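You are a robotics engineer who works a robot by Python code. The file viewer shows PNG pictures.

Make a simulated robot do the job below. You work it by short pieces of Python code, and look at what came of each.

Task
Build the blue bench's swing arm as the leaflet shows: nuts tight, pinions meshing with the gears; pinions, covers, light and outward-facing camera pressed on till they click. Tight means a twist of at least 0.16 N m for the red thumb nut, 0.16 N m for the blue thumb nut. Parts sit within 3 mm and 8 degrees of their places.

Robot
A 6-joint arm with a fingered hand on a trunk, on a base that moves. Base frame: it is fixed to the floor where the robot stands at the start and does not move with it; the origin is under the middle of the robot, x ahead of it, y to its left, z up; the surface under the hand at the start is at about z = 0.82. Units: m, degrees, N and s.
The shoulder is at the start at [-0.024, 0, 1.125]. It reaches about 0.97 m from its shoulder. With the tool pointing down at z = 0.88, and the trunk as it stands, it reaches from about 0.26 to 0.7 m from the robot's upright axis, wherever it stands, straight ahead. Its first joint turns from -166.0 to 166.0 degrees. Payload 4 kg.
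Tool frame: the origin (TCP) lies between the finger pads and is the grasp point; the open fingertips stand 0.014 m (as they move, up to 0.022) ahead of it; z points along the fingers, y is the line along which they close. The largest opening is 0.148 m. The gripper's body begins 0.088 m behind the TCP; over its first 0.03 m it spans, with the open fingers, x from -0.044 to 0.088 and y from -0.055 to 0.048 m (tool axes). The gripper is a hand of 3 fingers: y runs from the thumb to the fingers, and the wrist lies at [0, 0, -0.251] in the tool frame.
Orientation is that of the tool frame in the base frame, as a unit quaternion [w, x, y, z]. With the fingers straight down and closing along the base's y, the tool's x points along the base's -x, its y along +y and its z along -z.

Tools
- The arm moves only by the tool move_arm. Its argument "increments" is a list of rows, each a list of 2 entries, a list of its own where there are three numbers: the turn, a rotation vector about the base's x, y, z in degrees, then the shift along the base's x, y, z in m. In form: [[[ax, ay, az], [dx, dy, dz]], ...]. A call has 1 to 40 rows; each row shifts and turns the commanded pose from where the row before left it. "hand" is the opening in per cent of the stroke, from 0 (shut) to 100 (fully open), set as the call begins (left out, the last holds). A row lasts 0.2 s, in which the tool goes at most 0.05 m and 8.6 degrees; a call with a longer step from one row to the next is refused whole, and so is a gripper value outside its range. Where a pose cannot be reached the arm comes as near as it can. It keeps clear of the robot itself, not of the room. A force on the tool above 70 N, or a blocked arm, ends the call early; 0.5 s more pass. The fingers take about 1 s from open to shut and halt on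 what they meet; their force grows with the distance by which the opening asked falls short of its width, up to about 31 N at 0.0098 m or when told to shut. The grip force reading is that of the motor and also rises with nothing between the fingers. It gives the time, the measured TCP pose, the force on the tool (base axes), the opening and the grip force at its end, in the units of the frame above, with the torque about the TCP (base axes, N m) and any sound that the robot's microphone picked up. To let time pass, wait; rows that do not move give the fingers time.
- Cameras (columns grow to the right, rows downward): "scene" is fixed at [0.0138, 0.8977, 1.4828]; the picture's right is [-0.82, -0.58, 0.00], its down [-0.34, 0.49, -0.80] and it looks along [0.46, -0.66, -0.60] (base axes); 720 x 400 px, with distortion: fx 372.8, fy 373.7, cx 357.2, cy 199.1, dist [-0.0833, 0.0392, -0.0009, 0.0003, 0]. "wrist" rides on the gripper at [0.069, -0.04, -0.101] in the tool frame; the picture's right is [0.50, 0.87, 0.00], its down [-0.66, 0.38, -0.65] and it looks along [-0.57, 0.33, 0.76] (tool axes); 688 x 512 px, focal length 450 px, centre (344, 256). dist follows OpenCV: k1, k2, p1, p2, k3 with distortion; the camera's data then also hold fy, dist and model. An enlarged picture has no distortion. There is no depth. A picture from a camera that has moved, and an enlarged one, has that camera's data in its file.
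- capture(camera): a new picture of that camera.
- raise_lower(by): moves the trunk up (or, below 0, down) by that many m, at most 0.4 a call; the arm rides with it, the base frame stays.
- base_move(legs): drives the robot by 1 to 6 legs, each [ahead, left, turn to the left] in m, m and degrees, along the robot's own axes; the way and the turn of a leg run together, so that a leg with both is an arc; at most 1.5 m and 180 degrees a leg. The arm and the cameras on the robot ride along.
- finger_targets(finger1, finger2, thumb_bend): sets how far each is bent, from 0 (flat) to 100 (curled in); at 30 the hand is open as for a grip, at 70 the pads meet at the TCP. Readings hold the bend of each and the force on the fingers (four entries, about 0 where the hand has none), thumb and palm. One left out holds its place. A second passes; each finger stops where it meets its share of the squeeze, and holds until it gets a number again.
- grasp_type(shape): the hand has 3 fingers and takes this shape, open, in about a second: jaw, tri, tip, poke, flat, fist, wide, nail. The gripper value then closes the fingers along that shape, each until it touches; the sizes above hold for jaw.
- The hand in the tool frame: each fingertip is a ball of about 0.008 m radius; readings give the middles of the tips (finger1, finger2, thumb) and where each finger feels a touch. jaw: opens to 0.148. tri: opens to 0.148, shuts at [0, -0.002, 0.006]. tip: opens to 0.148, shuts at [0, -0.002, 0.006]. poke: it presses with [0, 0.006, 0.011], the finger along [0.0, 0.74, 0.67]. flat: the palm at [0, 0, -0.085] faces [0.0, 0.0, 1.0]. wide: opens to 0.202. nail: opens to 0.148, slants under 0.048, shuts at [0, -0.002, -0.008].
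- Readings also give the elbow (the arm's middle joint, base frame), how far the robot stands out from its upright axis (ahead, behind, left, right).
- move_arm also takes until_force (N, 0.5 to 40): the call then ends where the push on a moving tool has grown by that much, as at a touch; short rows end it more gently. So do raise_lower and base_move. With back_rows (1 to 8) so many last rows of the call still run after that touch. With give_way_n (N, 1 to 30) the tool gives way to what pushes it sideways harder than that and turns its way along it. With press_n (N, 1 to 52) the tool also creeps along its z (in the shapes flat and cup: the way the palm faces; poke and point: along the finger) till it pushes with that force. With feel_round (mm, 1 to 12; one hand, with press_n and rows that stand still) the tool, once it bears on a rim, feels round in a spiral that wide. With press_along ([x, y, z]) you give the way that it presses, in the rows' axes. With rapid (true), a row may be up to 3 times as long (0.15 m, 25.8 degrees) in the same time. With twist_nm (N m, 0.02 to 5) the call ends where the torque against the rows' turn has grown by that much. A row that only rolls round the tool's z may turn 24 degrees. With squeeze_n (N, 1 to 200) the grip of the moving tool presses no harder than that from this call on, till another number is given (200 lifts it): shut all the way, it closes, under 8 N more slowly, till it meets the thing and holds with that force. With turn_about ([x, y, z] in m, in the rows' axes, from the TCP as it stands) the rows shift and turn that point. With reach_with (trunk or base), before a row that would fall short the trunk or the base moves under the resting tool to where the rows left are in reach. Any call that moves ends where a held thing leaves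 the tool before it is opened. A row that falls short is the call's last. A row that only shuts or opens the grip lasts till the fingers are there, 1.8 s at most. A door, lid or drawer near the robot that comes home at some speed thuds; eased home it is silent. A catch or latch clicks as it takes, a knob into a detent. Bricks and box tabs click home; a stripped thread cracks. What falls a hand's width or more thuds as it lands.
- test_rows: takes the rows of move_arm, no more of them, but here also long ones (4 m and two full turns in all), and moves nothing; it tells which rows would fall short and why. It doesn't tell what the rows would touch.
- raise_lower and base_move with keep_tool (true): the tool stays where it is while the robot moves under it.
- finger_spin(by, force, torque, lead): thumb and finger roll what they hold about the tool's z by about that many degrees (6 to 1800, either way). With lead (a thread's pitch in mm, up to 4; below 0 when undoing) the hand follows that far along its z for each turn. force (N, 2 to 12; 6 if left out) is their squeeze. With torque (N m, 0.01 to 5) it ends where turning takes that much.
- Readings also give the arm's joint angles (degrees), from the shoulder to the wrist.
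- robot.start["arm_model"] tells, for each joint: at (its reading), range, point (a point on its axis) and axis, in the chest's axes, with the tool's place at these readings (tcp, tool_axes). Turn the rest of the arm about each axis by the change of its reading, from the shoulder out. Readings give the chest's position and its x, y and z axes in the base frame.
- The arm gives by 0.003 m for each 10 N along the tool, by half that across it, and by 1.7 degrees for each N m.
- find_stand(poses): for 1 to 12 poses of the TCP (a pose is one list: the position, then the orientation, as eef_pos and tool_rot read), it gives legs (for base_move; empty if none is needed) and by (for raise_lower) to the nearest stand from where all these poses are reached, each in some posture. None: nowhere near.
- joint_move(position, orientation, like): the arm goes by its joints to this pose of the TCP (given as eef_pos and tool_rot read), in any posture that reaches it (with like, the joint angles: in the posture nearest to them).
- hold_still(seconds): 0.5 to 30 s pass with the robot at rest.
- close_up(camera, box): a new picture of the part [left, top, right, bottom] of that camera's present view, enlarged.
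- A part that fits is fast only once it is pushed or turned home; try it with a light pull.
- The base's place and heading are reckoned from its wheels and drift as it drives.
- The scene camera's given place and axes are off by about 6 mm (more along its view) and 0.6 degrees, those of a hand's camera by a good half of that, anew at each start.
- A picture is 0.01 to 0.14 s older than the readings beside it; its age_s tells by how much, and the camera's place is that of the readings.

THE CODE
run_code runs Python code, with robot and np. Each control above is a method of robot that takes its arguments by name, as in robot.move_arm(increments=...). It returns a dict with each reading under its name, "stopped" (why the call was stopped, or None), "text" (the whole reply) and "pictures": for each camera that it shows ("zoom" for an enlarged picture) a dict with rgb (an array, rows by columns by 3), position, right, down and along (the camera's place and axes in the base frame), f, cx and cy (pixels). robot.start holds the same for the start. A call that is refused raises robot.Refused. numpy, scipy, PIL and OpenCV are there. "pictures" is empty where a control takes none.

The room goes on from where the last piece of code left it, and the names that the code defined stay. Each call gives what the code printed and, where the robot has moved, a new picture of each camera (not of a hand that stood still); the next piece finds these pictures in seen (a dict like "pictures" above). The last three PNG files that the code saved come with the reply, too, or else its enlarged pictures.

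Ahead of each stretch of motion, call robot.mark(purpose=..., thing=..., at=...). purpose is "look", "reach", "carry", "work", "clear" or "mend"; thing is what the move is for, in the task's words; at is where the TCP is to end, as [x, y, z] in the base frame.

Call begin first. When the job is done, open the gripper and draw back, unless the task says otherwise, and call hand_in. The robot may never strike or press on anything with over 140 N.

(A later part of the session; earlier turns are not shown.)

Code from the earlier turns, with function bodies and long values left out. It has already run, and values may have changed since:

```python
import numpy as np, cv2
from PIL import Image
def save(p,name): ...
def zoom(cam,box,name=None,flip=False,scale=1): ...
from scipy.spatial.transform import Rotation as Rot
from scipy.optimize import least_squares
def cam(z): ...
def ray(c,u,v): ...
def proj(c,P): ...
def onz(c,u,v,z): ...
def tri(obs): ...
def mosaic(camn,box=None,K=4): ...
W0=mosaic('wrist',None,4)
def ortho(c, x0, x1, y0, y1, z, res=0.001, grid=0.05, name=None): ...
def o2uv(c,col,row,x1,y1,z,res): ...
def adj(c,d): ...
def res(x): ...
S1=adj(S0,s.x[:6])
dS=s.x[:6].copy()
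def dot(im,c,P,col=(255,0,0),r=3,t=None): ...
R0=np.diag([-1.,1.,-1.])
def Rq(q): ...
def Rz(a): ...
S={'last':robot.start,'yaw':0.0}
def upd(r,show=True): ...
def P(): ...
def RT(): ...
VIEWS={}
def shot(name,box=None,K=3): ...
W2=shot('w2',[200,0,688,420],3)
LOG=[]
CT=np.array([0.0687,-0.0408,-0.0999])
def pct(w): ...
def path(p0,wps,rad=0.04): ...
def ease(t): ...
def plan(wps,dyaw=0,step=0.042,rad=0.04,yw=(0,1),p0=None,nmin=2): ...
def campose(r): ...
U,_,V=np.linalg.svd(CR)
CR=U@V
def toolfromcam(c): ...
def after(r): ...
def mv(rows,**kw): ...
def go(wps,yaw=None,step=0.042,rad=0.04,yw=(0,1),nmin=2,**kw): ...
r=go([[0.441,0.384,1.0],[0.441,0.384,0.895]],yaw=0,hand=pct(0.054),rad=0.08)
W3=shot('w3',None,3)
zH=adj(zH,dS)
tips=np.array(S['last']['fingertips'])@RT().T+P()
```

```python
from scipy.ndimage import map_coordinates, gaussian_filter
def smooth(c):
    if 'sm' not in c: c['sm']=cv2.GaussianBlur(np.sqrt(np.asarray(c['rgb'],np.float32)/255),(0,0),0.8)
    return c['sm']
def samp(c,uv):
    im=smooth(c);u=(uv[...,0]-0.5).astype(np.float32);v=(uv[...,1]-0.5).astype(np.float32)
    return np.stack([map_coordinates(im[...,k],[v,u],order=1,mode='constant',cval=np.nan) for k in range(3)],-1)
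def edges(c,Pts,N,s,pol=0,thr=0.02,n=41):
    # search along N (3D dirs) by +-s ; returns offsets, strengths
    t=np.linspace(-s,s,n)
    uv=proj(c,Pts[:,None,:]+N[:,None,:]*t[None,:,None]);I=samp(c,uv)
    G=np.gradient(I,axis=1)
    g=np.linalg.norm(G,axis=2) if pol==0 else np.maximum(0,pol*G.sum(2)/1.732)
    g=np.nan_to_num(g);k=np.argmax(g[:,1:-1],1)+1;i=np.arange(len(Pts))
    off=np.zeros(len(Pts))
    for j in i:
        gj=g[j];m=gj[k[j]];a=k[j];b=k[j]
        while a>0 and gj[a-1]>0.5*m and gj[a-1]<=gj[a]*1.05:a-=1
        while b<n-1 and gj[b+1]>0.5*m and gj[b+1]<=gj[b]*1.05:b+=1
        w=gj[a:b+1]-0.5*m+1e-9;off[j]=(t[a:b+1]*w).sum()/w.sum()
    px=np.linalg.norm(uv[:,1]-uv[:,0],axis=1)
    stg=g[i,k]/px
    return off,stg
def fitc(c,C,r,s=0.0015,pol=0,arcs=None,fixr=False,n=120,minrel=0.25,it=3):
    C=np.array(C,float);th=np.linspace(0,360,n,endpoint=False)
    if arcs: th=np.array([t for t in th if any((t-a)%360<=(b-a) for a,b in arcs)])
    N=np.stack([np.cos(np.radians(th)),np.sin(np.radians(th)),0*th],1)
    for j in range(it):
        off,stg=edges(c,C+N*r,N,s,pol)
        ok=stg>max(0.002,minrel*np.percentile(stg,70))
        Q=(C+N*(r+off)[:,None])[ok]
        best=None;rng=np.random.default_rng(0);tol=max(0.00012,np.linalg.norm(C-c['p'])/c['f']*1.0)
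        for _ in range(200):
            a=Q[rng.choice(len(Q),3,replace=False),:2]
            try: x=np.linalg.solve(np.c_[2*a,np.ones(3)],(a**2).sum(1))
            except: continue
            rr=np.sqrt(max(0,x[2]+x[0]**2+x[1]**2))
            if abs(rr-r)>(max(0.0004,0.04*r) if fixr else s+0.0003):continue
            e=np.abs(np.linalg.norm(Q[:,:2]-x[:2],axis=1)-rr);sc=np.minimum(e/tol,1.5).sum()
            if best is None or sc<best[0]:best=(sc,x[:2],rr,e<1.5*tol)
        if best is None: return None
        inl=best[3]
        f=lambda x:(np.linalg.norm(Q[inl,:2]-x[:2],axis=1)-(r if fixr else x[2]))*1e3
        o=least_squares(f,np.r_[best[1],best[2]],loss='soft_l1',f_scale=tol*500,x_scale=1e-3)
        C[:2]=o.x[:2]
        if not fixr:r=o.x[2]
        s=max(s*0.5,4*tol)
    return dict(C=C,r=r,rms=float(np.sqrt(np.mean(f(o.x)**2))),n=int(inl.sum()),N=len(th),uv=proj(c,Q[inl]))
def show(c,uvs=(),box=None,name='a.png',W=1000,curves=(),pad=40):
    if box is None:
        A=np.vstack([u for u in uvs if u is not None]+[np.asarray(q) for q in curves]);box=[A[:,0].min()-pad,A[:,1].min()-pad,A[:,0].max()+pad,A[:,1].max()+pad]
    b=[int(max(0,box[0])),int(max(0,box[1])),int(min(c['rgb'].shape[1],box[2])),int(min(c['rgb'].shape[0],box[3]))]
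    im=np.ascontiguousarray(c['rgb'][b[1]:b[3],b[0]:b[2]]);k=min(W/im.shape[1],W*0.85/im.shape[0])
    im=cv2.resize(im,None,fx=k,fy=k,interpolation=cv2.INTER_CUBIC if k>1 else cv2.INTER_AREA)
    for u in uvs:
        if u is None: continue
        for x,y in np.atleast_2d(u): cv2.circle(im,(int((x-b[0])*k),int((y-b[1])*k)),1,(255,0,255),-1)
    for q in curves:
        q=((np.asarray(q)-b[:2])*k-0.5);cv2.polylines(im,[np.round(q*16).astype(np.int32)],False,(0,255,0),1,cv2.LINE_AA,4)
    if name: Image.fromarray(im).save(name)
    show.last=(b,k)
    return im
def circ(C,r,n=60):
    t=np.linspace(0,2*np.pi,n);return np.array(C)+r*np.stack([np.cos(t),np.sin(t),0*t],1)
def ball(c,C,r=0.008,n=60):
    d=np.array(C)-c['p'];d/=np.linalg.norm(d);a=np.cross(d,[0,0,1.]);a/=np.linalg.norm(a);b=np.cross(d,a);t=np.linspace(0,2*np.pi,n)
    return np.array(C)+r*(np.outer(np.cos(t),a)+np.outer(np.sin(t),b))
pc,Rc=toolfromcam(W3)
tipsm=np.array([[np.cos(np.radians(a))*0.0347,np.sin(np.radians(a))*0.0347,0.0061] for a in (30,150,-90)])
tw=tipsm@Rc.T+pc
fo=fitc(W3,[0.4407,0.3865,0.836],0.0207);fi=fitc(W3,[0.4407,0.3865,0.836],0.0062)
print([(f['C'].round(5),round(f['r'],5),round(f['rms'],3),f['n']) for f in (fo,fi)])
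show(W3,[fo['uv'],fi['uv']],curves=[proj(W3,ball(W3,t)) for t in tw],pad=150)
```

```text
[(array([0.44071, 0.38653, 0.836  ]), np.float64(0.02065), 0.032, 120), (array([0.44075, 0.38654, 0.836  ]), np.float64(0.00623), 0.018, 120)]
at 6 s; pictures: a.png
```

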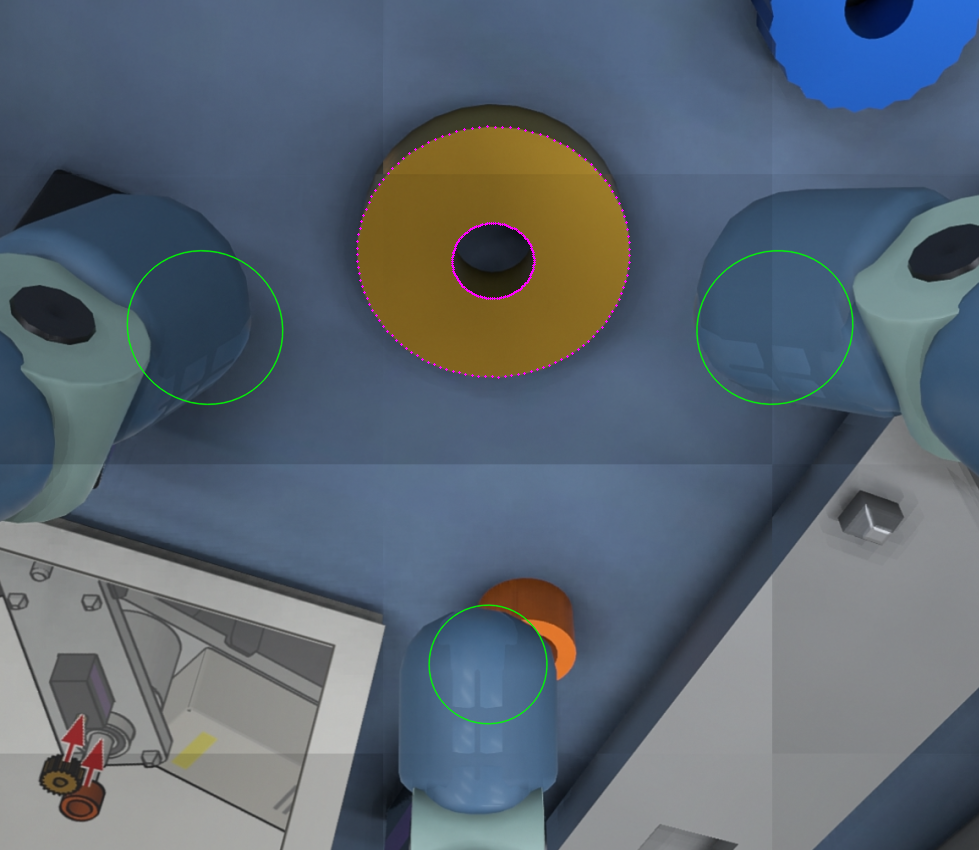

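```python
r=go([[0.4417,0.3872,0.853]],step=0.02)
W4=shot('w4',None,3)
fo=fitc(W4,[0.4407,0.3865,0.836],0.0207,s=0.004);fi=fitc(W4,fo['C'],0.0062)
print([(f['C'].round(5),round(f['r'],5),round(f['rms'],3),f['n']) for f in (fo,fi)],W4['p'],W3['p'])
pc,Rc=toolfromcam(W4);tw=tipsm@Rc.T+pc
show(W4,[fo['uv'],fi['uv']],curves=[proj(W4,ball(W4,t)) for t in tw],pad=150)
```

```text
t 6.9 p [0.4398, 0.3864, 0.8525] yaw 0.23 tilt [0. 0.] F [-0.6, -0.4, -0.7] M [-0.02, 0.01, 0.01] op 0.0532 g 0.0 ff [0.1, 0.1, 0.0, 0.0, 0.1, 0.1] q [-28.4, 26.5, 0.0, 127.3, -10.7, 19.8, -51.7]   ["joints allow a turn about the tool's z of: [220.0, -120.0]"]
  cmd [0.4417 0.3872 0.853 ] 0.0 | eef-cmd mm [-1.9 -0.8 -0.5] camtcp-cmd [-1.8  0.2  0.5] yaw 0.22 tilt [ 0.   -0.06]
[(array([0.47794, 0.38174, 0.836  ]), np.float64(0.01909), 0.04, 55), (array([0.47832, 0.38193, 0.836  ]), np.float64(0.00555), 0.068, 67)] [0.3714 0.3464 0.9534] [0.3708 0.3437 0.995 ]
at 7 s; pictures: scene, wrist, a.png
```

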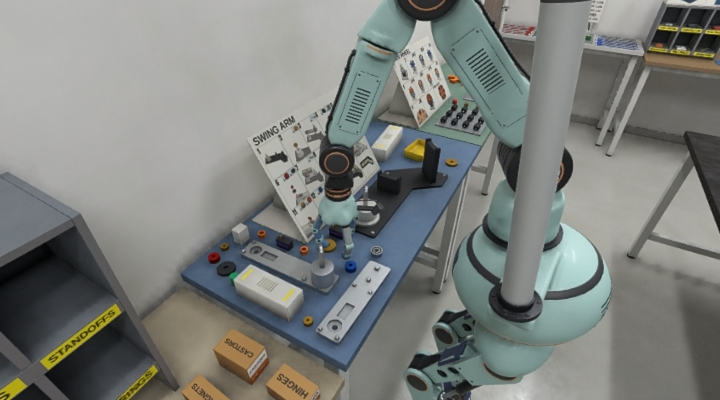

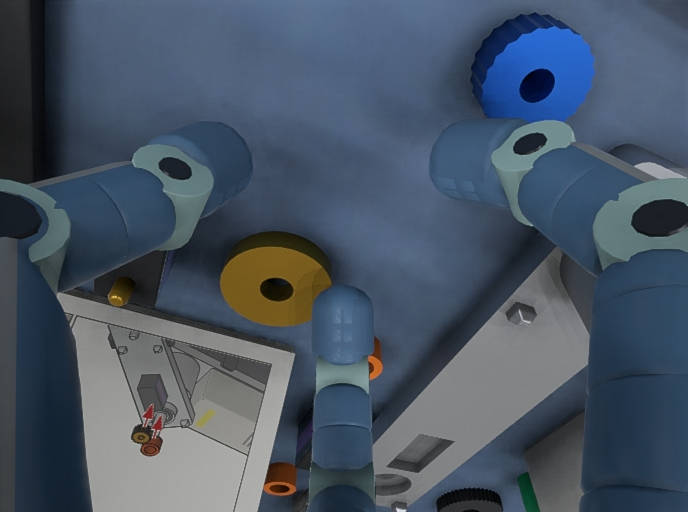

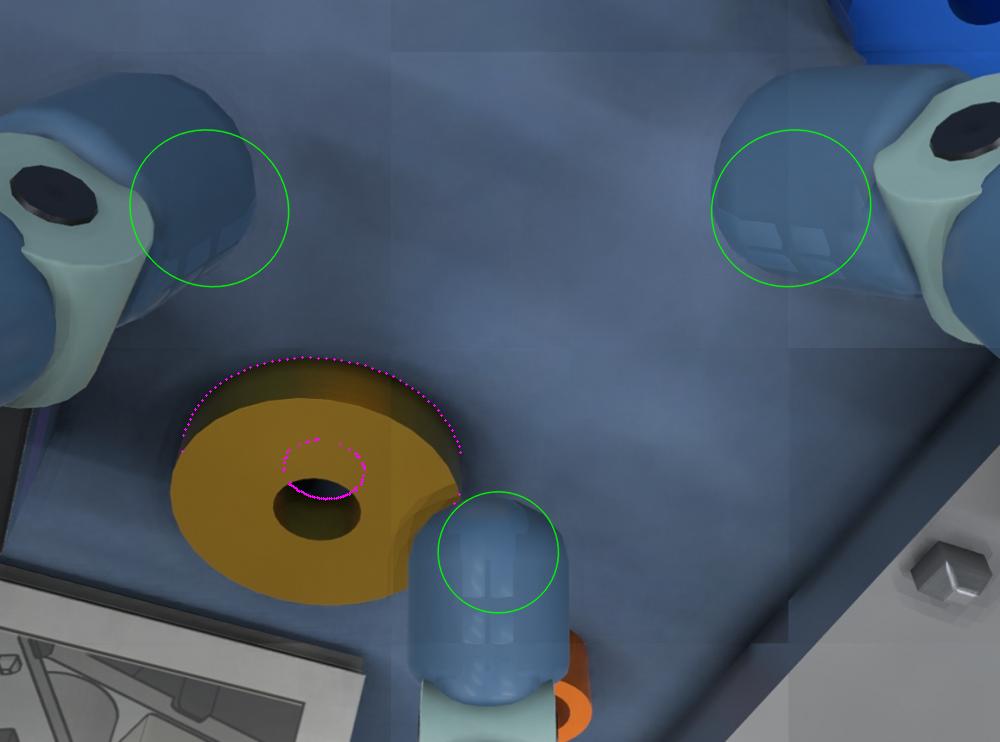

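```python
fo=fitc(W4,[0.486,0.383,0.836],0.0207,s=0.002);fi=fitc(W4,fo['C'],0.0062)
print([(f['C'].round(5),round(f['r'],5),round(f['rms'],3),f['n']) for f in (fo,fi)])
zoom('scene',[180,195,400,345],'a.png',False,1.8)
ortho(W4,0.35,0.6,0.28,0.52,0.836,0.0003,name='b.png',grid=0.02)
print(S['last']['text'])
```

```text
[(array([0.48591, 0.38441, 0.836  ]), np.float64(0.02062), 0.053, 100), (array([0.48597, 0.3844 , 0.836  ]), np.float64(0.00621), 0.023, 120)]
t: 6.9
eef_pos: [0.4398, 0.3864, 0.8525]
tool_rot: [0.0, -0.002, 1.0, 0.0]
wrist_force: [-0.6, -0.4, -0.7]
moment: [-0.02, 0.01, 0.01]
opening: 0.0532
gripper_force: 0.0
shape: tip
bend: [55.0, 55.0, 56.0]
finger forces: [0.1, 0.1, 0.0, 0.0, 0.1, 0.1]
fingertips: [[0.0305, 0.018, 0.0059], [-0.0295, 0.0179, 0.0068], [-0.0004, -0.0352, 0.0059]]
joint angles: [-28.4, 26.5, 0.0, 127.3, -10.7, 19.8, -51.7]
elbow: [0.3192, 0.2971, 1.4168]
joints allow a turn about the tool's z of: [220.0, -120.0]
trunk travel left (down, up): [-0.275, 0.042]
robot x, y, heading: [0.1237, 0.2011, 0.3]
stands out: [0.384, 0.278, 0.335, 0.26]
chest position: [0.071, 0.1993, 1.1302]
chest axes: [[0.9912, 0.0051, -0.1324], [-0.0052, 1.0, 0.0], [0.1324, 0.0007, 0.9912]]
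at 7 s; pictures: a.png, b.png
```

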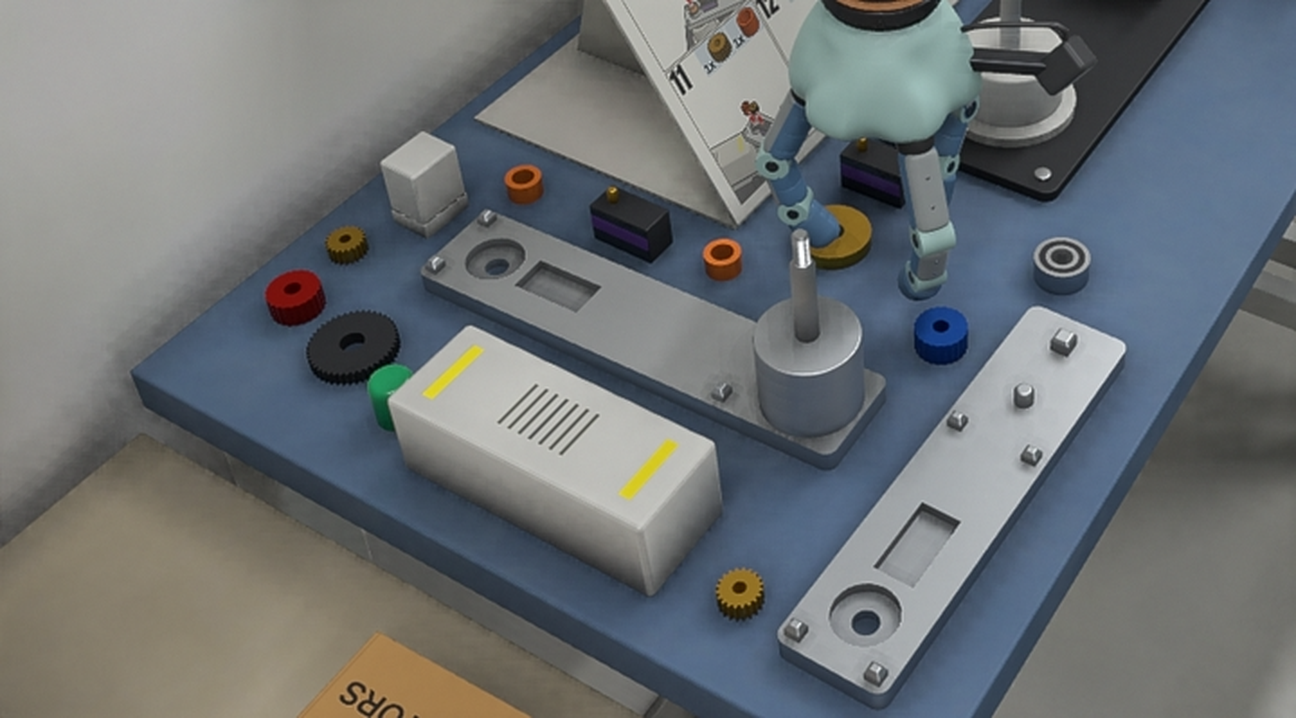

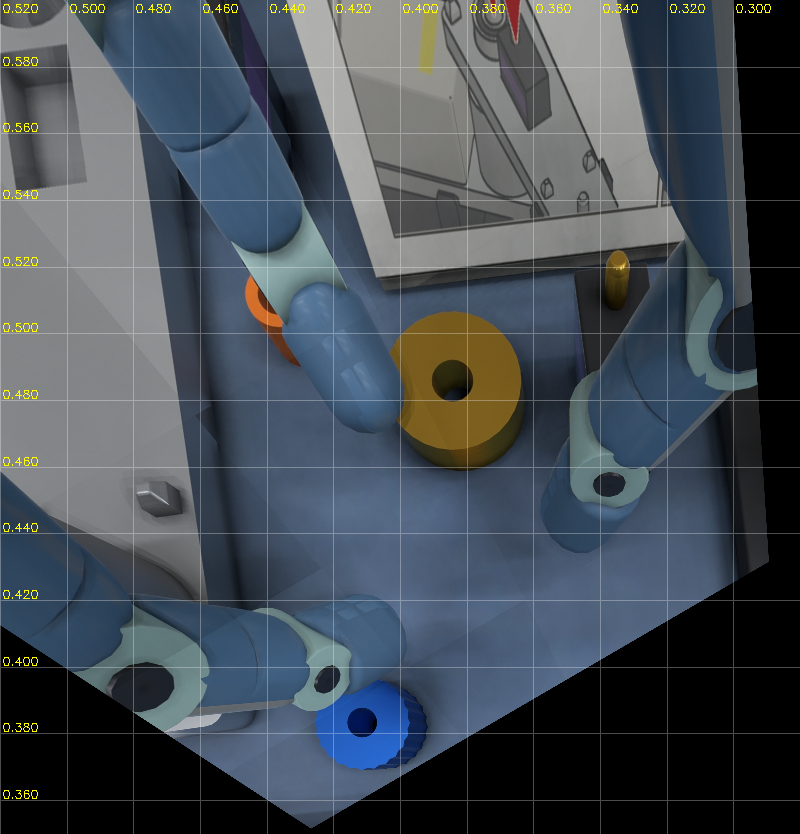

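```python
robot.mark(purpose='mend',thing='washer for the base post (it moved)',at=[0.4865,0.385,0.843])
r=go([[0.4417,0.3872,0.885],[0.4865,0.385,0.885],[0.4865,0.385,0.866]],yaw=-65,rad=0.02,yw=(0.1,0.9),hand=pct(0.051))
W5=shot('w5',None,3)
fo=fitc(W5,[0.486,0.384,0.836],0.0207,s=0.004);fi=fitc(W5,fo['C'],0.0062)
print([(f['C'].round(5),round(f['r'],5),round(f['rms'],3),f['n']) for f in (fo,fi)],W5['p'],S['pc'])
```

```text
t 9.7 p [0.4849, 0.3844, 0.8675] yaw -65.09 tilt [-0.32 -0.07] F [-0.1, -0.1, 0.6] M [0.01, 0.04, 0.0] op 0.0504 g 0.1 ff [0.1, 0.0, 0.0, 0.0, 0.1, 0.1] q [-25.4, 27.6, 0.0, 119.8, -7.3, 26.1, 7.1]   ["joints allow a turn about the tool's z of: [160.0, -180.0]"]
  cmd [0.4865 0.385  0.866 ] -65.0 | eef-cmd mm [-1.6 -0.6  1.5] camtcp-cmd [-2.5  0.6 -0.1] yaw -64.96 tilt [-0.46 -0.08]
[(array([0.48489, 0.39053, 0.836  ]), np.float64(0.0205), 0.035, 116), (array([0.48489, 0.39053, 0.836  ]), np.float64(0.00618), 0.017, 120)] [0.4188 0.4307 0.9663] [0.48403812 0.38559008 0.86593356]
at 10 s; pictures: scene, wrist, 158_zoom.png, 159_zoom.png, 160_zoom.png
```

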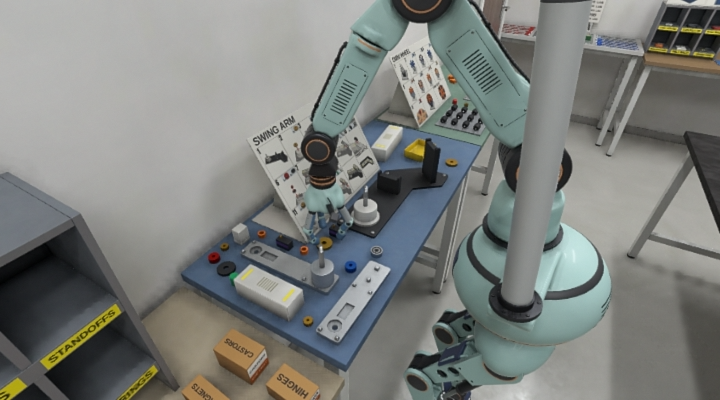

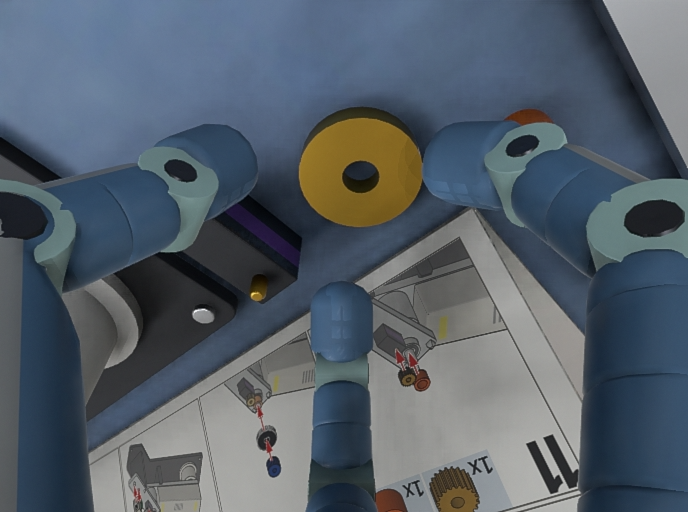

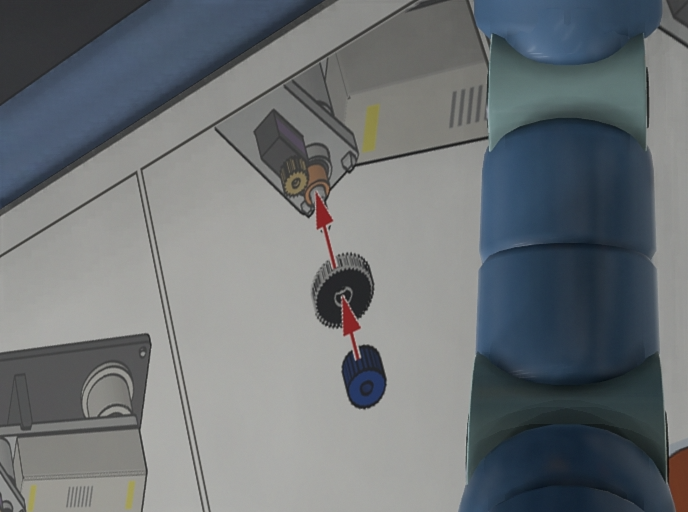

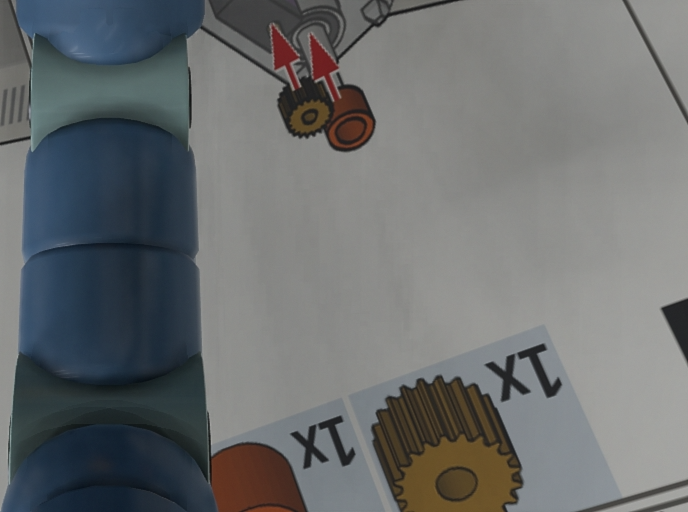

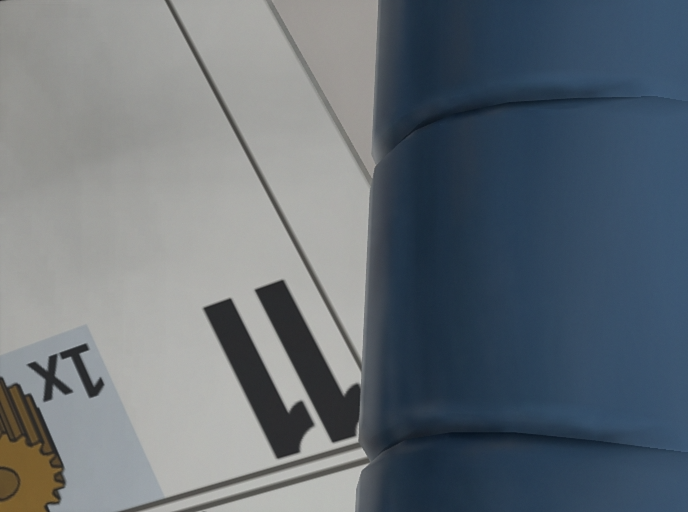

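```python
def tiny(): Image.new('RGB',(8,8)).save('t.png')
# leaflet corners in raw wrist pixels (w0, w2)
def rawuv(c,u,v): return ((u-344)/449.8*c['f']+c['cx'],(v-256)/449.8*c['f']+c['cy'])
A,_=tri([(W0,*rawuv(W0,487,267.5)),(W2,*rawuv(W2,418,121.5)),(W3,*rawuv(W3,305,289))]);print(A,_)
B,_=tri([(W0,*rawuv(W0,165,157.5)),(S1,*proj(S1,[0.8-390*0.0006,0.33-556*0.0006,0.836]))]);print(B,_)
C_,_=tri([(W0,*rawuv(W0,478,425)),(W2,*rawuv(W2,380,292))]);print(C_,_)
# panel 1 lower-left corner precise pick later; plane from A,B and red nut icon
D,_=tri([(W0,*rawuv(W0,437,393)),(W2,*rawuv(W2,339,260))]);print(D,_)
ex=(B-A)/np.linalg.norm(B-A);nn=np.cross(ex,D-A);nn/=np.linalg.norm(nn);ey=np.cross(nn,ex);print(ex,ey,nn)
LF=dict(o=A,ex=ex,ey=ey)
def rect(c,res=0.00025):
    a=np.arange(-0.005,0.41,res);b=np.arange(0.30,-0.005,-res);Bm,Am=np.meshgrid(b,a,indexing='ij')
    X=LF['o']+Am[...,None]*LF['ex']+Bm[...,None]*LF['ey']
    uv=proj(c,X).astype(np.float32)-0.5
    dep=(X-c['p'])@c['R'][2];uv[dep<0.02]=-10
    src=cv2.GaussianBlur(np.ascontiguousarray(c['rgb']),(0,0),0.8)
    return cv2.remap(src,uv[...,0],uv[...,1],cv2.INTER_LINEAR),X
ims=[rect(VIEWS[k])[0] for k in ['w0','w2','w3','w4','w5']]
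Image.fromarray(cv2.resize(np.vstack([np.hstack(ims[:3]),np.hstack(ims[3:]+[ims[0]*0])]),None,fx=0.25,fy=0.25,interpolation=cv2.INTER_AREA)).save('a.png')
```

```text
[0.52418128 0.41113262 0.82820076] [0.00257814 0.00185213 0.00139328]
[ 0.56809202 -0.00611287  0.83447292] [0.00065378 0.00065378]
[0.59363789 0.39771831 1.02341615] [0.00268028 0.00268028]
[0.6190587  0.37277934 0.97660221] [0.00055611 0.00055611]
[ 0.10464991 -0.99439678  0.01494806] [0.51767708 0.06730154 0.85292493] [-0.84915183 -0.08152024  0.52181952]
at 10 s; pictures: a.png
```

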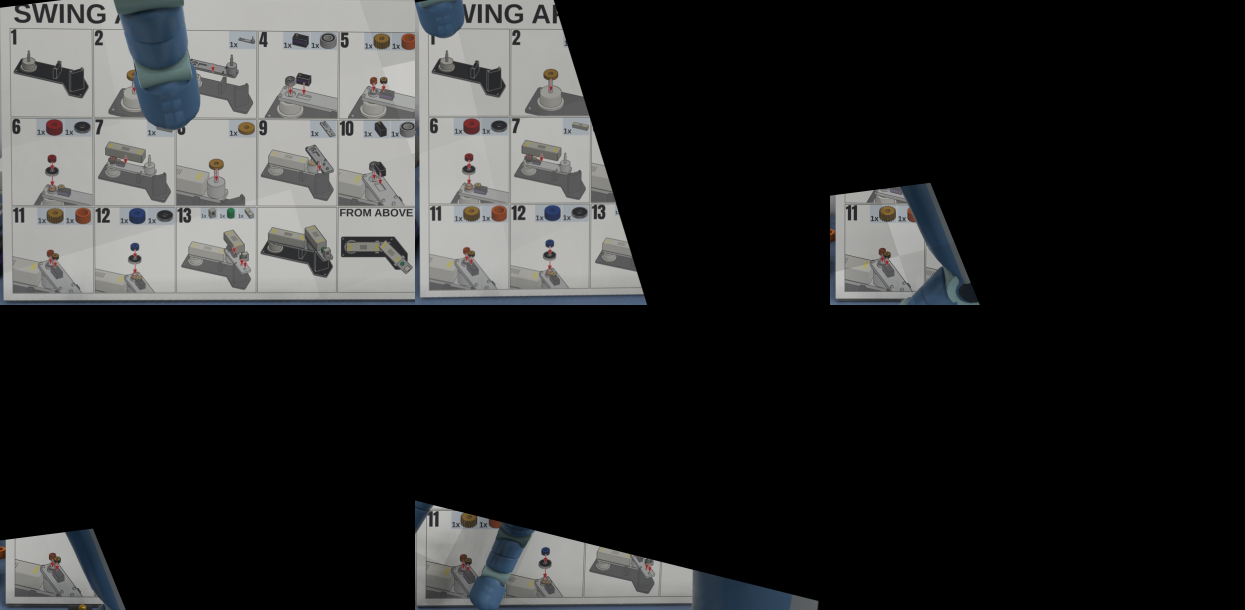

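```python
def hp(im):
    g=cv2.cvtColor(im,cv2.COLOR_RGB2GRAY).astype(np.float32);g=np.log(g+10)
    return cv2.GaussianBlur(g,(0,0),1.5)-cv2.GaussianBlur(g,(0,0),8)
refim,refX=rect(W0);refg=hp(refim)
msk=np.full(refg.shape,255,np.uint8);msk[:540,450:830]=0;msk[:30]=0;msk[-40:]=0;msk[:,:40]=0;msk[:,-30:]=0
KP=cv2.goodFeaturesToTrack(refg,600,0.03,25,mask=msk,blockSize=9).reshape(-1,2).astype(int)
LOBS={'w0':{i:proj(W0,refX[y,x]) for i,(x,y) in enumerate(KP)}}
def matchleaf(name,c=None,srch=45,h=22):
    c=VIEWS[name] if c is None else c
    im,X=rect(c);g=hp(im);valid=cv2.erode((im.sum(2)>0).astype(np.uint8),np.ones((25,25)))
    a=[];b=[];ids=[]
    for i,(x,y) in enumerate(KP):
        if x-h<0 or y-h<0 or x+h>=g.shape[1] or y+h>=g.shape[0]: continue
        x0,y0=max(0,x-h-srch),max(0,y-h-srch);win=g[y0:y+h+srch+1,x0:x+h+srch+1]
        if not valid[y,x]:continue
        m=cv2.matchTemplate(win,refg[y-h:y+h+1,x-h:x+h+1],cv2.TM_CCOEFF_NORMED)
        j,k=np.unravel_index(np.argmax(m),m.shape)
        if m[j,k]<0.85 or j in(0,m.shape[0]-1) or k in (0,m.shape[1]-1):continue
        dy=0.5*(m[j-1,k]-m[j+1,k])/(m[j-1,k]-2*m[j,k]+m[j+1,k]);dx=0.5*(m[j,k-1]-m[j,k+1])/(m[j,k-1]-2*m[j,k]+m[j,k+1])
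        a.append((x,y));b.append((x0+k+h+dx,y0+j+h+dy));ids.append(i)
    if len(a)<8: return 0
    a=np.array(a,float);b=np.array(b);H,inl=cv2.findHomography(a,b,cv2.RANSAC,0.8);inl=inl.ravel()>0
    LOBS[name]={i:proj(c,LF['o']+(-0.005+q[0]*0.00025)*LF['ex']+(0.30-q[1]*0.00025)*LF['ey']) for i,q,o in zip(ids,b,inl) if o}
    return len(a),int(inl.sum())
for k in ['w2','w3','w4','w5']: print(k,matchleaf(k))
COBS={};CIRC={}
def addc(cn,vn,C,r,c=None,**kw):
    c=VIEWS[vn] if c is None else c
    f=fitc(c,C,r,**kw)
    if f is None: print(cn,vn,'fail');return None
    print(cn,vn,f['C'].round(4),round(f['r']*1e3,2),'rms %.3f'%f['rms'],f['n'],'/',f['N'])
    COBS[(cn,vn)]=f['uv'];CIRC.setdefault(cn,np.r_[f['C'],f['r']]);return f
for vn,C in [('w0',[0.4392,0.3865,0.835]),('w2',[0.443,0.387,0.835]),('w3',[0.4407,0.3865,0.836])]:
    f=addc('wA0o',vn,C,0.0207,s=0.002);addc('wA0i',vn,f['C'],0.0062,s=0.001)
for vn,C in [('w4',[0.4859,0.3844,0.836]),('w5',[0.4849,0.3905,0.836])]:
    f=addc('wA1o',vn,C,0.0207,s=0.001);addc('wA1i',vn,f['C'],0.0062,s=0.001)
def rawz(vn,u,v,z): c=VIEWS[vn];return onz(c,*rawuv(c,u,v),z)
for vn,uv in [('w0',(571.5,194)),('w3',(500,45.5)),('w4',(537,85.5))]:
    addc('bluei',vn,rawz(vn,*uv,0.84),0.0043,s=0.001)
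for vn,uv in [('w0',(508.5,272.5)),('w2',(445,125))]:
    addc('spAi',vn,rawz(vn,*uv,0.838),0.0062,s=0.001)
for vn,uv in [('w0',(537,147.5))]:
    addc('bearAo',vn,rawz(vn,*uv,0.838),0.015,s=0.001)
tiny()
```

```text
w2 (133, 132)
w3 (28, 28)
w4 (15, 15)
w5 (37, 28)
wA0o w0 [0.4393 0.3862 0.835 ] 20.95 rms 0.040 120 / 120
wA0i w0 [0.4394 0.3863 0.835 ] 6.27 rms 0.022 120 / 120
wA0o w2 [0.443  0.3876 0.835 ] 21.02 rms 0.037 120 / 120
wA0i w2 [0.443  0.3876 0.835 ] 6.2 rms 0.049 120 / 120
wA0o w3 [0.4407 0.3865 0.836 ] 20.65 rms 0.032 120 / 120
wA0i w3 [0.4407 0.3865 0.836 ] 6.23 rms 0.018 120 / 120
wA1o w4 [0.4859 0.3844 0.836 ] 20.62 rms 0.053 100 / 120
wA1i w4 [0.486  0.3844 0.836 ] 6.21 rms 0.023 120 / 120
wA1o w5 [0.4849 0.3905 0.836 ] 20.5 rms 0.035 116 / 120
wA1i w5 [0.4849 0.3905 0.836 ] 6.18 rms 0.017 120 / 120
bluei w0 [0.3809 0.4095 0.84  ] 4.26 rms 0.025 120 / 120
bluei w3 [0.3831 0.4097 0.84  ] 4.29 rms 0.012 120 / 120
bluei w4 [0.383  0.4093 0.84  ] 4.28 rms 0.012 120 / 120
spAi w0 [0.5091 0.4353 0.838 ] 6.26 rms 0.037 120 / 120
spAi w2 [0.5125 0.4366 0.838 ] 6.23 rms 0.029 120 / 120
bearAo w0 [0.3598 0.3318 0.838 ] 15.09 rms 0.043 120 / 120
at 10 s; pictures: t.png
```

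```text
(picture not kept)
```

```python
def rays(c,uv):
    uv=np.atleast_2d(uv);return np.c_[(uv[:,0]-c['cx'])/c['f'],(uv[:,1]-c['cy'])/c['f'],np.ones(len(uv))]@c['R']
def meas_pose(c):
    p,R=toolfromcam(c);U,_,V=np.linalg.svd(R+c['tR']);return (p+c['tp'])/2,U@V
MOUNT=np.zeros(6)
def camfrom(c,tp,tR,m=None):
    m=MOUNT if m is None else m
    c2=dict(c);c2['p']=tp+tR@(CT+m[:3]);c2['R']=CR@Rot.from_rotvec(m[3:]).as_matrix().T@tR.T;c2['Tp']=tp;c2['TR']=tR
    return c2
POBS={};PTS={};EXTRA=[]
def BA(names,verbose=True):
    global MOUNT,CAM,CIRC,PL
    mp={k:meas_pose(VIEWS[k]) for k in names}
    cn=sorted({a for a,b in COBS if b in names});pn=sorted({a for a,b in POBS if b in names})
    n0=np.cross(LF['ex'],LF['ey']);ids0=sorted(LOBS['w0']);uv0=np.array([LOBS['w0'][i] for i in ids0])
    def unpack(x):
        x=x*1e-3;m=x[:6];pl=x[6:9];V={k:x[9+6*i:15+6*i] for i,k in enumerate(names)};o=9+6*len(names)
        Cc={k:CIRC[k]+x[o+4*i:o+4*i+4] for i,k in enumerate(cn)};o+=4*len(cn)
        Pp={k:PTS[k]+x[o+3*i:o+3*i+3] for i,k in enumerate(pn)}
        cams={k:camfrom(VIEWS[k],mp[k][0]+V[k][:3],Rot.from_rotvec(V[k][3:]).as_matrix()@mp[k][1],m) for k in names}
        return m,pl,V,Cc,Pp,cams
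    def f(x,parts=False):
        m,pl,V,Cc,Pp,cams=unpack(x);r={}
        r['mount']=np.r_[m[:3]/0.004,m[3:]/np.radians(0.35)]
        for k in names:
            r['pose '+k]=np.r_[V[k][:3]/([0.004,0.004,0.0007] if k=='w0' else 0.0006),V[k][3:]/np.radians([0.08,0.08,0.4] if k=='w0' else 0.07)]
        n=n0+pl[0]*LF['ex']+pl[1]*LF['ey'];o=LF['o']+pl[2]*n0
        d=rays(cams['w0'],uv0);X=cams['w0']['p']+d*((o-cams['w0']['p'])@n/(d@n))[:,None]
        for k in names:
            if k=='w0' or k not in LOBS: continue
            ii=sorted(LOBS[k]);c=cams[k];e=proj(c,X[ii])-np.array([LOBS[k][i] for i in ii])
            r['leaf '+k]=(e*(np.linalg.norm(X[ii]-c['p'],axis=1)/c['f'])[:,None]).ravel()/0.0001
        for (a,k),uv in COBS.items():
            if k not in names: continue
            c=cams[k];uv=uv[::3];d=rays(c,uv);Q=c['p']+d*((Cc[a][2]-c['p'][2])/d[:,2])[:,None]
            sg=0.00008+0.0003*np.linalg.norm(Cc[a][:3]-c['p'])
            r[a+' '+k]=(np.linalg.norm(Q[:,:2]-Cc[a][:2],axis=1)-Cc[a][3])/sg
        for (a,k),uv in POBS.items():
            if k not in names: continue
            c=cams[k];r[a+' '+k]=(proj(c,Pp[a])-uv)/1.5
        r['reg']=np.array([(Cc[a][2]-CIRC[a][2])/0.02 for a in cn]+[(Pp[a][2]-PTS[a][2])/0.02 for a in pn])
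        r['extra']=np.array([g(Cc,Pp,cams) for g in EXTRA]+[0.0])
        if parts: return r
        return np.concatenate(list(r.values()))
    x0=np.zeros(9+6*len(names)+4*len(cn)+3*len(pn));x0[:6]=MOUNT*1e3
    o=least_squares(f,x0,method='trf',diff_step=None,max_nfev=30,x_scale='jac')
    o=least_squares(f,o.x,loss='soft_l1',f_scale=2.0,max_nfev=15,x_scale='jac')
    m,pl,V,Cc,Pp,cams=unpack(o.x);MOUNT=m.copy();CAM=cams;CIRC.update(Cc);PTS.update(Pp);PL=pl
    sd=np.sqrt(np.diag(np.linalg.pinv(o.jac.T@o.jac)))
    print('mount mm',(m[:3]*1e3).round(2),'+-',sd[:3].round(2),'deg',np.degrees(m[3:]).round(2),'+-',np.degrees(sd[3:6]*1e-3).round(2))
    if verbose:
        for k in names: print(k,(V[k][:3]*1e3).round(2),np.degrees(V[k][3:]).round(2))
        print({k:round(float(np.sqrt(np.mean(v**2))),2) for k,v in f(o.x,True).items() if len(v) and np.sqrt(np.mean(v**2))>0.9})
        for k in cn: print(k,Cc[k][:3].round(5),'r %.2f'%(Cc[k][3]*1e3))
        for k in pn: print(k,Pp[k].round(5))
EXTRA+= [lambda C,Pp,c:(C['wA0o'][2]-C['wA1o'][2])/0.00005,lambda C,Pp,c:(C['wA0o'][3]-C['wA1o'][3])/0.00002,lambda C,Pp,c:(C['wA0i'][2]-C['wA0o'][2])/0.00005,lambda C,Pp,c:(C['wA1i'][2]-C['wA1o'][2])/0.00005]
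BA(['w0','w2','w3','w4','w5'])
print(CAM['w5']['Tp'],S['cmd'])
tiny()
```

```text
mount mm [-3.07  3.91 -0.37] +- [0.71 0.84 3.6 ] deg [0.19 0.19 0.02] +- [0.06 0.06 0.27]
w0 [ 4.28  0.91 -0.03] [-0.01  0.04  0.1 ]
w2 [-0.09 -0.19 -0.07] [-0.02  0.01  0.02]
w3 [-0.39  0.35  0.04] [0.05 0.01 0.05]
w4 [ 0.36 -0.08  0.43] [-0.   -0.02  0.01]
w5 [ 0.03 -0.09 -0.36] [-0.03  0.   -0.1 ]
{'wA0o w0': 14.9, 'wA0i w0': 14.17, 'wA0o w2': 19.25, 'wA0i w2': 18.19, 'wA0o w3': 29.6, 'wA0i w3': 28.48, 'wA1o w4': 22.04, 'wA1i w4': 21.0, 'wA1o w5': 31.91, 'wA1i w5': 31.32, 'bluei w0': 13.55, 'bluei w3': 28.25, 'bluei w4': 30.56, 'spAi w0': 11.86, 'spAi w2': 16.12, 'bearAo w0': 17.21, 'extra': 11.17}
bearAo [0.36483 0.33449 0.83829] r 15.03
bluei [0.38609 0.41288 0.83888] r 4.32
spAi [0.51409 0.43878 0.83648] r 6.24
wA0i [0.44459 0.3899  0.83363] r 6.28
wA0o [0.44455 0.38988 0.83361] r 20.94
wA1i [0.49103 0.38802 0.83366] r 6.31
wA1o [0.49103 0.38801 0.83363] r 20.94
[0.484497   0.38490705 0.86635658] [0.4865 0.385  0.866 ]
at 10 s; pictures: t.png
```

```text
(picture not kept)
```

```python
def after(r,dist=1):
    upd(r);c=campose(r);p,R=toolfromcam(c);S['pc']=p;S['Rc']=R
    LOG.append((S['cmd'].copy(),S['cyaw'],P(),RT(),c['p'],c['R']))
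    pm=(p+P())/2;U,_,V=np.linalg.svd(R+RT());Rm=U@V;M=Rm@R0.T
    y=np.degrees(np.arctan2(M[1,0],M[0,0]));y+=360*np.round((S['cyaw']-y)/360)
    print('  aim',S['cmd'].round(4),round(S['cyaw'],2),'| meas',pm.round(4),'d mm',((pm-S['cmd'])*1e3).round(1),'yaw %.2f'%y,'tilt',np.degrees(Rm[:2,2]).round(2))
    w=1.0 if (dist>0.04 or r['stopped']) else 0.3
    S['cmd']=S['cmd']*(1-w)+pm*w;S['cyaw']=S['cyaw']*(1-w)+y*w;S['Rm']=Rm;S['yaw']=S['cyaw']
    return r
def mv(rows,**kw):
    r=robot.move_arm(increments=rows,**kw)
    d=np.sum([x[1] for x in rows],0);dy=sum(x[0][2] for x in rows)
    S['cmd']=S['cmd']+d;S['cyaw']+=dy;S['yaw']=S['cyaw']
    big=np.abs(np.array([x[1] for x in rows])).sum()+abs(dy)*0.002+(1 if any(k in kw for k in('press_n','give_way_n','until_force','twist_nm')) else 0)
    return after(r,big)
def level(rows,n=None,extra=(0,0)):
    # spread a correction of the measured tilt over the first n rows
    z=S['Rm'][:,2];w=np.degrees(np.cross(z,[0,0,-1.0]))[:2]+np.array(extra);n=n or len(rows)
    for x in rows[:n]: x[0][0]+=float(w[0]/n);x[0][1]+=float(w[1]/n)
    return rows
def down(d,step): 
    n=int(np.ceil(abs(d)/step-1e-6));return [[[0,0,0],[0,0,-d/n]] for _ in range(n)]
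S['cmd']=CAM['w5']['Tp'].copy();S['Rm']=CAM['w5']['TR']
rows,_,_=plan([[0.4910,0.3880,0.858],[0.4910,0.3880,0.845]],step=0.005,rad=0.006)
rows=level(rows,4)+down(0.015,0.001)
r=mv(rows,until_force=2.5)
print(r['text'])
```

```text
t 14.2 p [0.4939, 0.3883, 0.8356] yaw -65.09 tilt [0.15 0.45] F [-1.1, 0.6, 0.0] M [-0.04, 0.01, -0.02] op 0.0505 g 0.0 ff [0.1, 0.5, 0.0, 0.1, 0.1, 0.0] q [-25.1, 32.5, 0.0, 118.1, -8.1, 22.4, 7.8] STOP stopped in row 20: the force on the tool changed by as much as was asked; the commanded pose now lies on the row's line, as far along as the tool got ['touch: [-, [-0.0289, 0.0148, 0.0146], -]', "joints allow a turn about the tool's z of: [160.0, -180.0]", "stopped in row 20: the force on the tool changed by as much as was asked; the commanded pose now lies on the row's line, as far along as the tool got"]
  aim [0.491 0.388 0.83 ] -65.0 | meas [0.4935 0.3886 0.8351] d mm [2.5 0.6 5.1] yaw -65.05 tilt [0.09 0.3 ]
t: 14.2
eef_pos: [0.4939, 0.3883, 0.8356]
tool_rot: [-0.001, 0.538, 0.843, 0.004]
wrist_force: [-1.1, 0.6, 0.0]
moment: [-0.04, 0.01, -0.02]
opening: 0.0505
gripper_force: 0.0
shape: tip
bend: [56.0, 56.0, 56.0]
finger forces: [0.1, 0.5, 0.0, 0.1, 0.1, 0.0]
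fingertips: [[0.029, 0.0164, 0.0068], [-0.0286, 0.0165, 0.0057], [0.0001, -0.0344, 0.0058]]
touch: [-, [-0.0289, 0.0148, 0.0146], -]
joint angles: [-25.1, 32.5, 0.0, 118.1, -8.1, 22.4, 7.8]
elbow: [0.3476, 0.3004, 1.3888]
joints allow a turn about the tool's z of: [160.0, -180.0]
trunk travel left (down, up): [-0.275, 0.042]
robot x, y, heading: [0.1237, 0.2011, 0.3]
stands out: [0.432, 0.278, 0.335, 0.26]
chest position: [0.0708, 0.1993, 1.1302]
chest axes: [[0.9912, 0.0051, -0.1322], [-0.0052, 1.0, 0.0], [0.1322, 0.0007, 0.9912]]
stopped in row 20: the force on the tool changed by as much as was asked; the commanded pose now lies on the row's line, as far along as the tool got
at 14 s; pictures: scene, wrist
```

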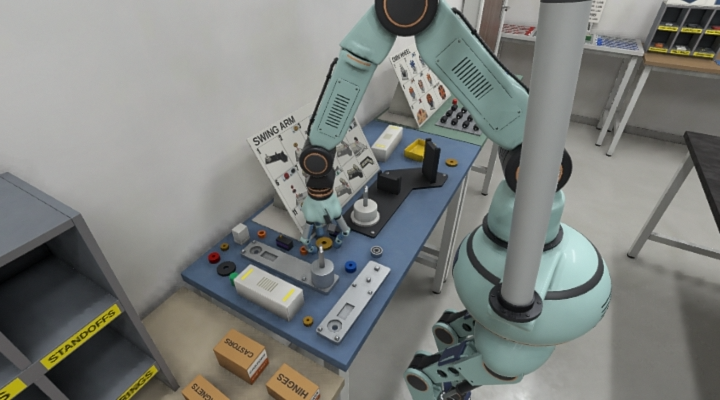

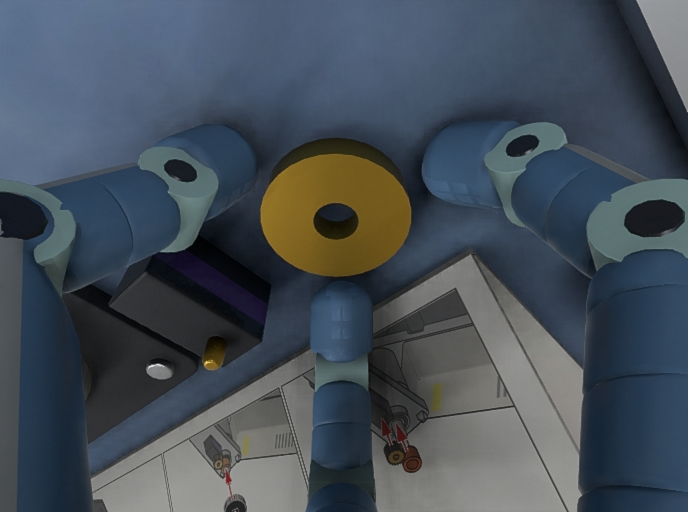

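```python
ZT=0.8207
r=mv([[[0,0,0],[-0.001,0,0.0007]],[[0,0,0],[0,0,0]],[[0,0,0],[0,0,0]],[[0,0,0],[0,0,0]]],hand=0,squeeze_n=12)
print(r['fingertips'],r['bend'])
W6=shot('w6',None,3)
# shift the height gauge so that the bench is at ZT
dz=0.8336-(ZT+0.008)
for k in CIRC: CIRC[k][2]-=dz
MOUNT[2]+=dz
c=camfrom(W6,*meas_pose(W6))
fo=fitc(c,np.r_[c['Tp'][:2],ZT+0.008],0.0209,s=0.003);fi=fitc(c,fo['C'],0.0063,s=0.001)
print([(f['C'].round(5),round(f['r'],5),round(f['rms'],3),f['n']) for f in (fo,fi)],c['Tp'],c['TR'].T@(fo['C']-c['Tp']))
show(c,[fo['uv'],fi['uv']],pad=250,W=800)
```

```text
t 15.4 p [0.4912, 0.3867, 0.8348] yaw -65.09 tilt [0.05 0.51] F [-0.1, 0.3, -0.6] M [0.0, 0.02, 0.0] op 0.0351 g 12.3 ff [10.2, 9.9, 0.1, 0.0, 10.2, 0.0] q [-25.1, 32.4, 0.0, 118.5, -8.1, 22.2, 7.7]   ['mean force: [-0.11, 0.13, 0.58]', 'touch: [[0.0176, 0.0099, 0.0066], [-0.0167, 0.0098, 0.006], [0.0, -0.0191, 0.0057]]', "joints allow a turn about the tool's z of: [160.0, -180.0]"]
  aim [0.4925 0.3886 0.8358] -65.05 | meas [0.4915 0.3873 0.8347] d mm [-1.  -1.4 -1.1] yaw -65.11 tilt [0.08 0.42]
[[0.0221, 0.0132, 0.0061], [-0.0225, 0.0132, 0.0063], [0.0003, -0.0241, 0.0057]] [60.0, 61.0, 61.0]
[(array([0.49187, 0.3875 , 0.8287 ]), np.float64(0.02089), 0.04, 81), (array([0.49186, 0.38748, 0.8287 ]), np.float64(0.00631), 0.018, 120)] [0.49149625 0.3872535  0.83468104] [3.06311982e-05 4.17298581e-04 5.98322924e-03]
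at 15 s; pictures: scene, wrist, a.png
```

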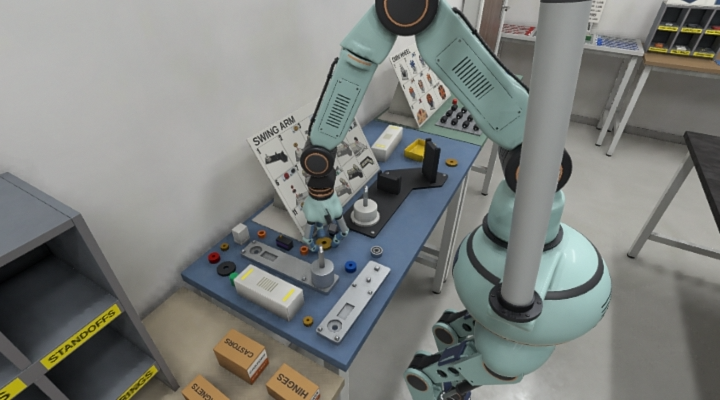

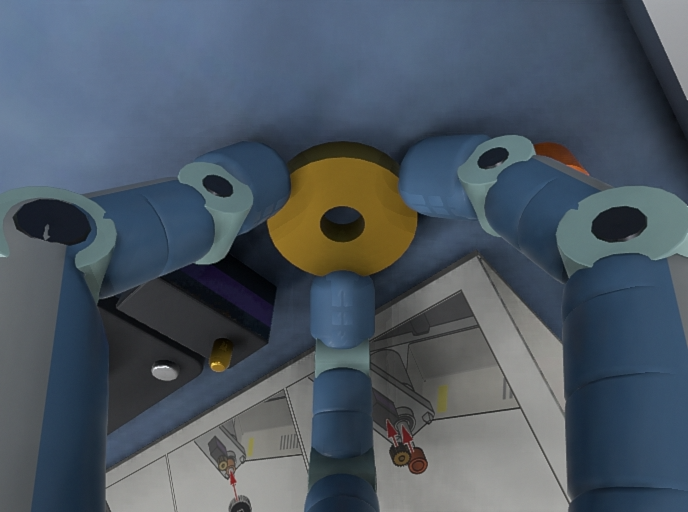

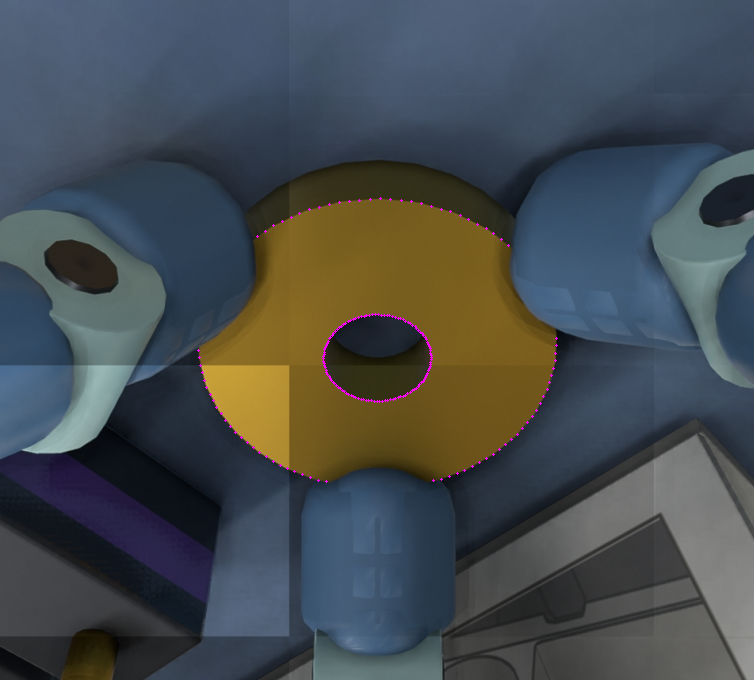

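```python
W0c=camfrom(W0,CAM['w0']['Tp'],CAM['w0']['TR'])
f=fitc(W0c,onz(W0c,*rawuv(W0c,410,192),0.868),0.033,s=0.003);print(f['C'],f['r'],f['n'])
tipP=onz(W0c,*rawuv(W0c,418.5,236),0.932);print(tipP)
robot.mark(purpose='carry',thing='washer onto the base post',at=[0.465,0.24,0.884])
p=S['cmd']
r=go([[p[0],p[1],0.975],[0.465,0.2405,0.975],[0.465,0.2405,0.962]],yaw=-84,rad=0.05,yw=(0.3,1),step=0.03)
W7=shot('w7',None,3);tiny()
```

```text
[0.45236382 0.22572511 0.868     ] 0.029615294958910163 63
[0.46579707 0.23995725 0.932     ]
t 18.6 p [0.4638, 0.2381, 0.9614] yaw -83.68 tilt [ 0.57 -0.05] F [-0.3, 0.1, -0.5] M [0.01, 0.0, 0.02] op 0.0354 g 11.6 ff [10.0, 10.0, 0.0, 0.0, 10.4, 0.1] q [-6.3, 8.1, 0.0, 130.1, -1.8, 33.7, 1.9]   ['touch: [[0.0173, 0.0101, 0.0056], [-0.0184, 0.0099, 0.0055], [-0.0003, -0.019, 0.0064]]', "joints allow a turn about the tool's z of: [170.0, -170.0]"]
  aim [0.465  0.2405 0.962 ] -84.0 | meas [0.4643 0.2388 0.9608] d mm [-0.7 -1.7 -1.2] yaw -83.76 tilt [ 0.55 -0.06]
at 19 s; pictures: scene, wrist, t.png
```

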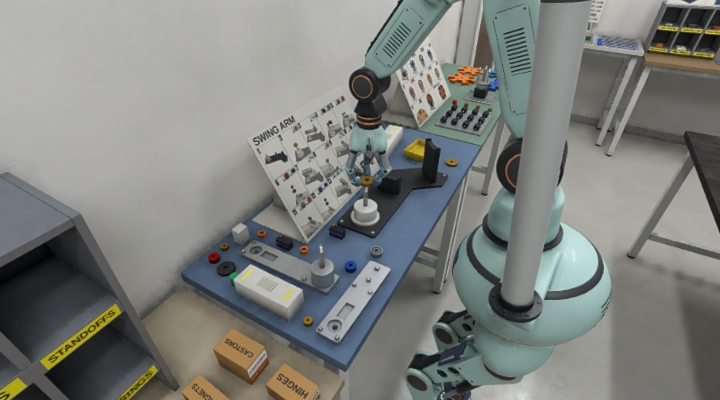

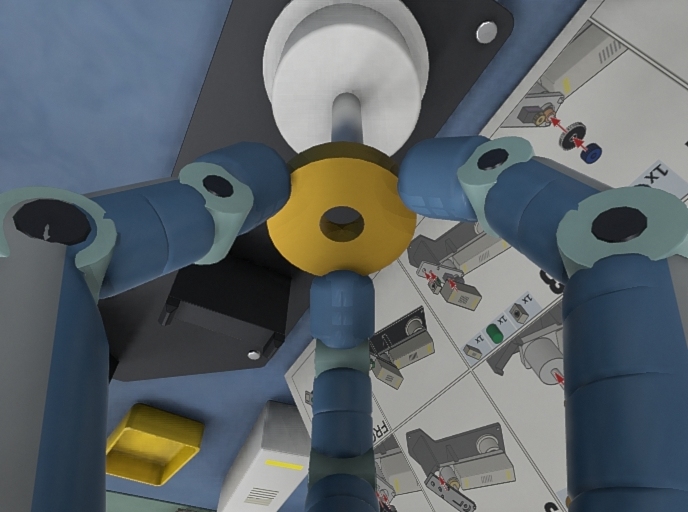

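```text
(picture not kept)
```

```python
import inspect
def cur(name): 
    c=VIEWS[name];return camfrom(c,*meas_pose(c))
c7=cur('w7')
ortho(c7,0.40,0.53,0.175,0.305,0.868,0.0002,name='a.png',grid=0.02)
ortho(W0c,0.40,0.53,0.175,0.305,0.868,0.0002,name='b.png',grid=0.02)
f=fitc(c7,c7['Tp']+c7['TR']@[0,0.0004,0.006],0.0063,s=0.001);print(c7['TR'].T@(f['C']-c7['Tp']),f['r'])
```

```text
[-2.51995121e-05  2.87891805e-04  5.99900126e-03] 0.006323683343845872
at 19 s; pictures: a.png, b.png
```

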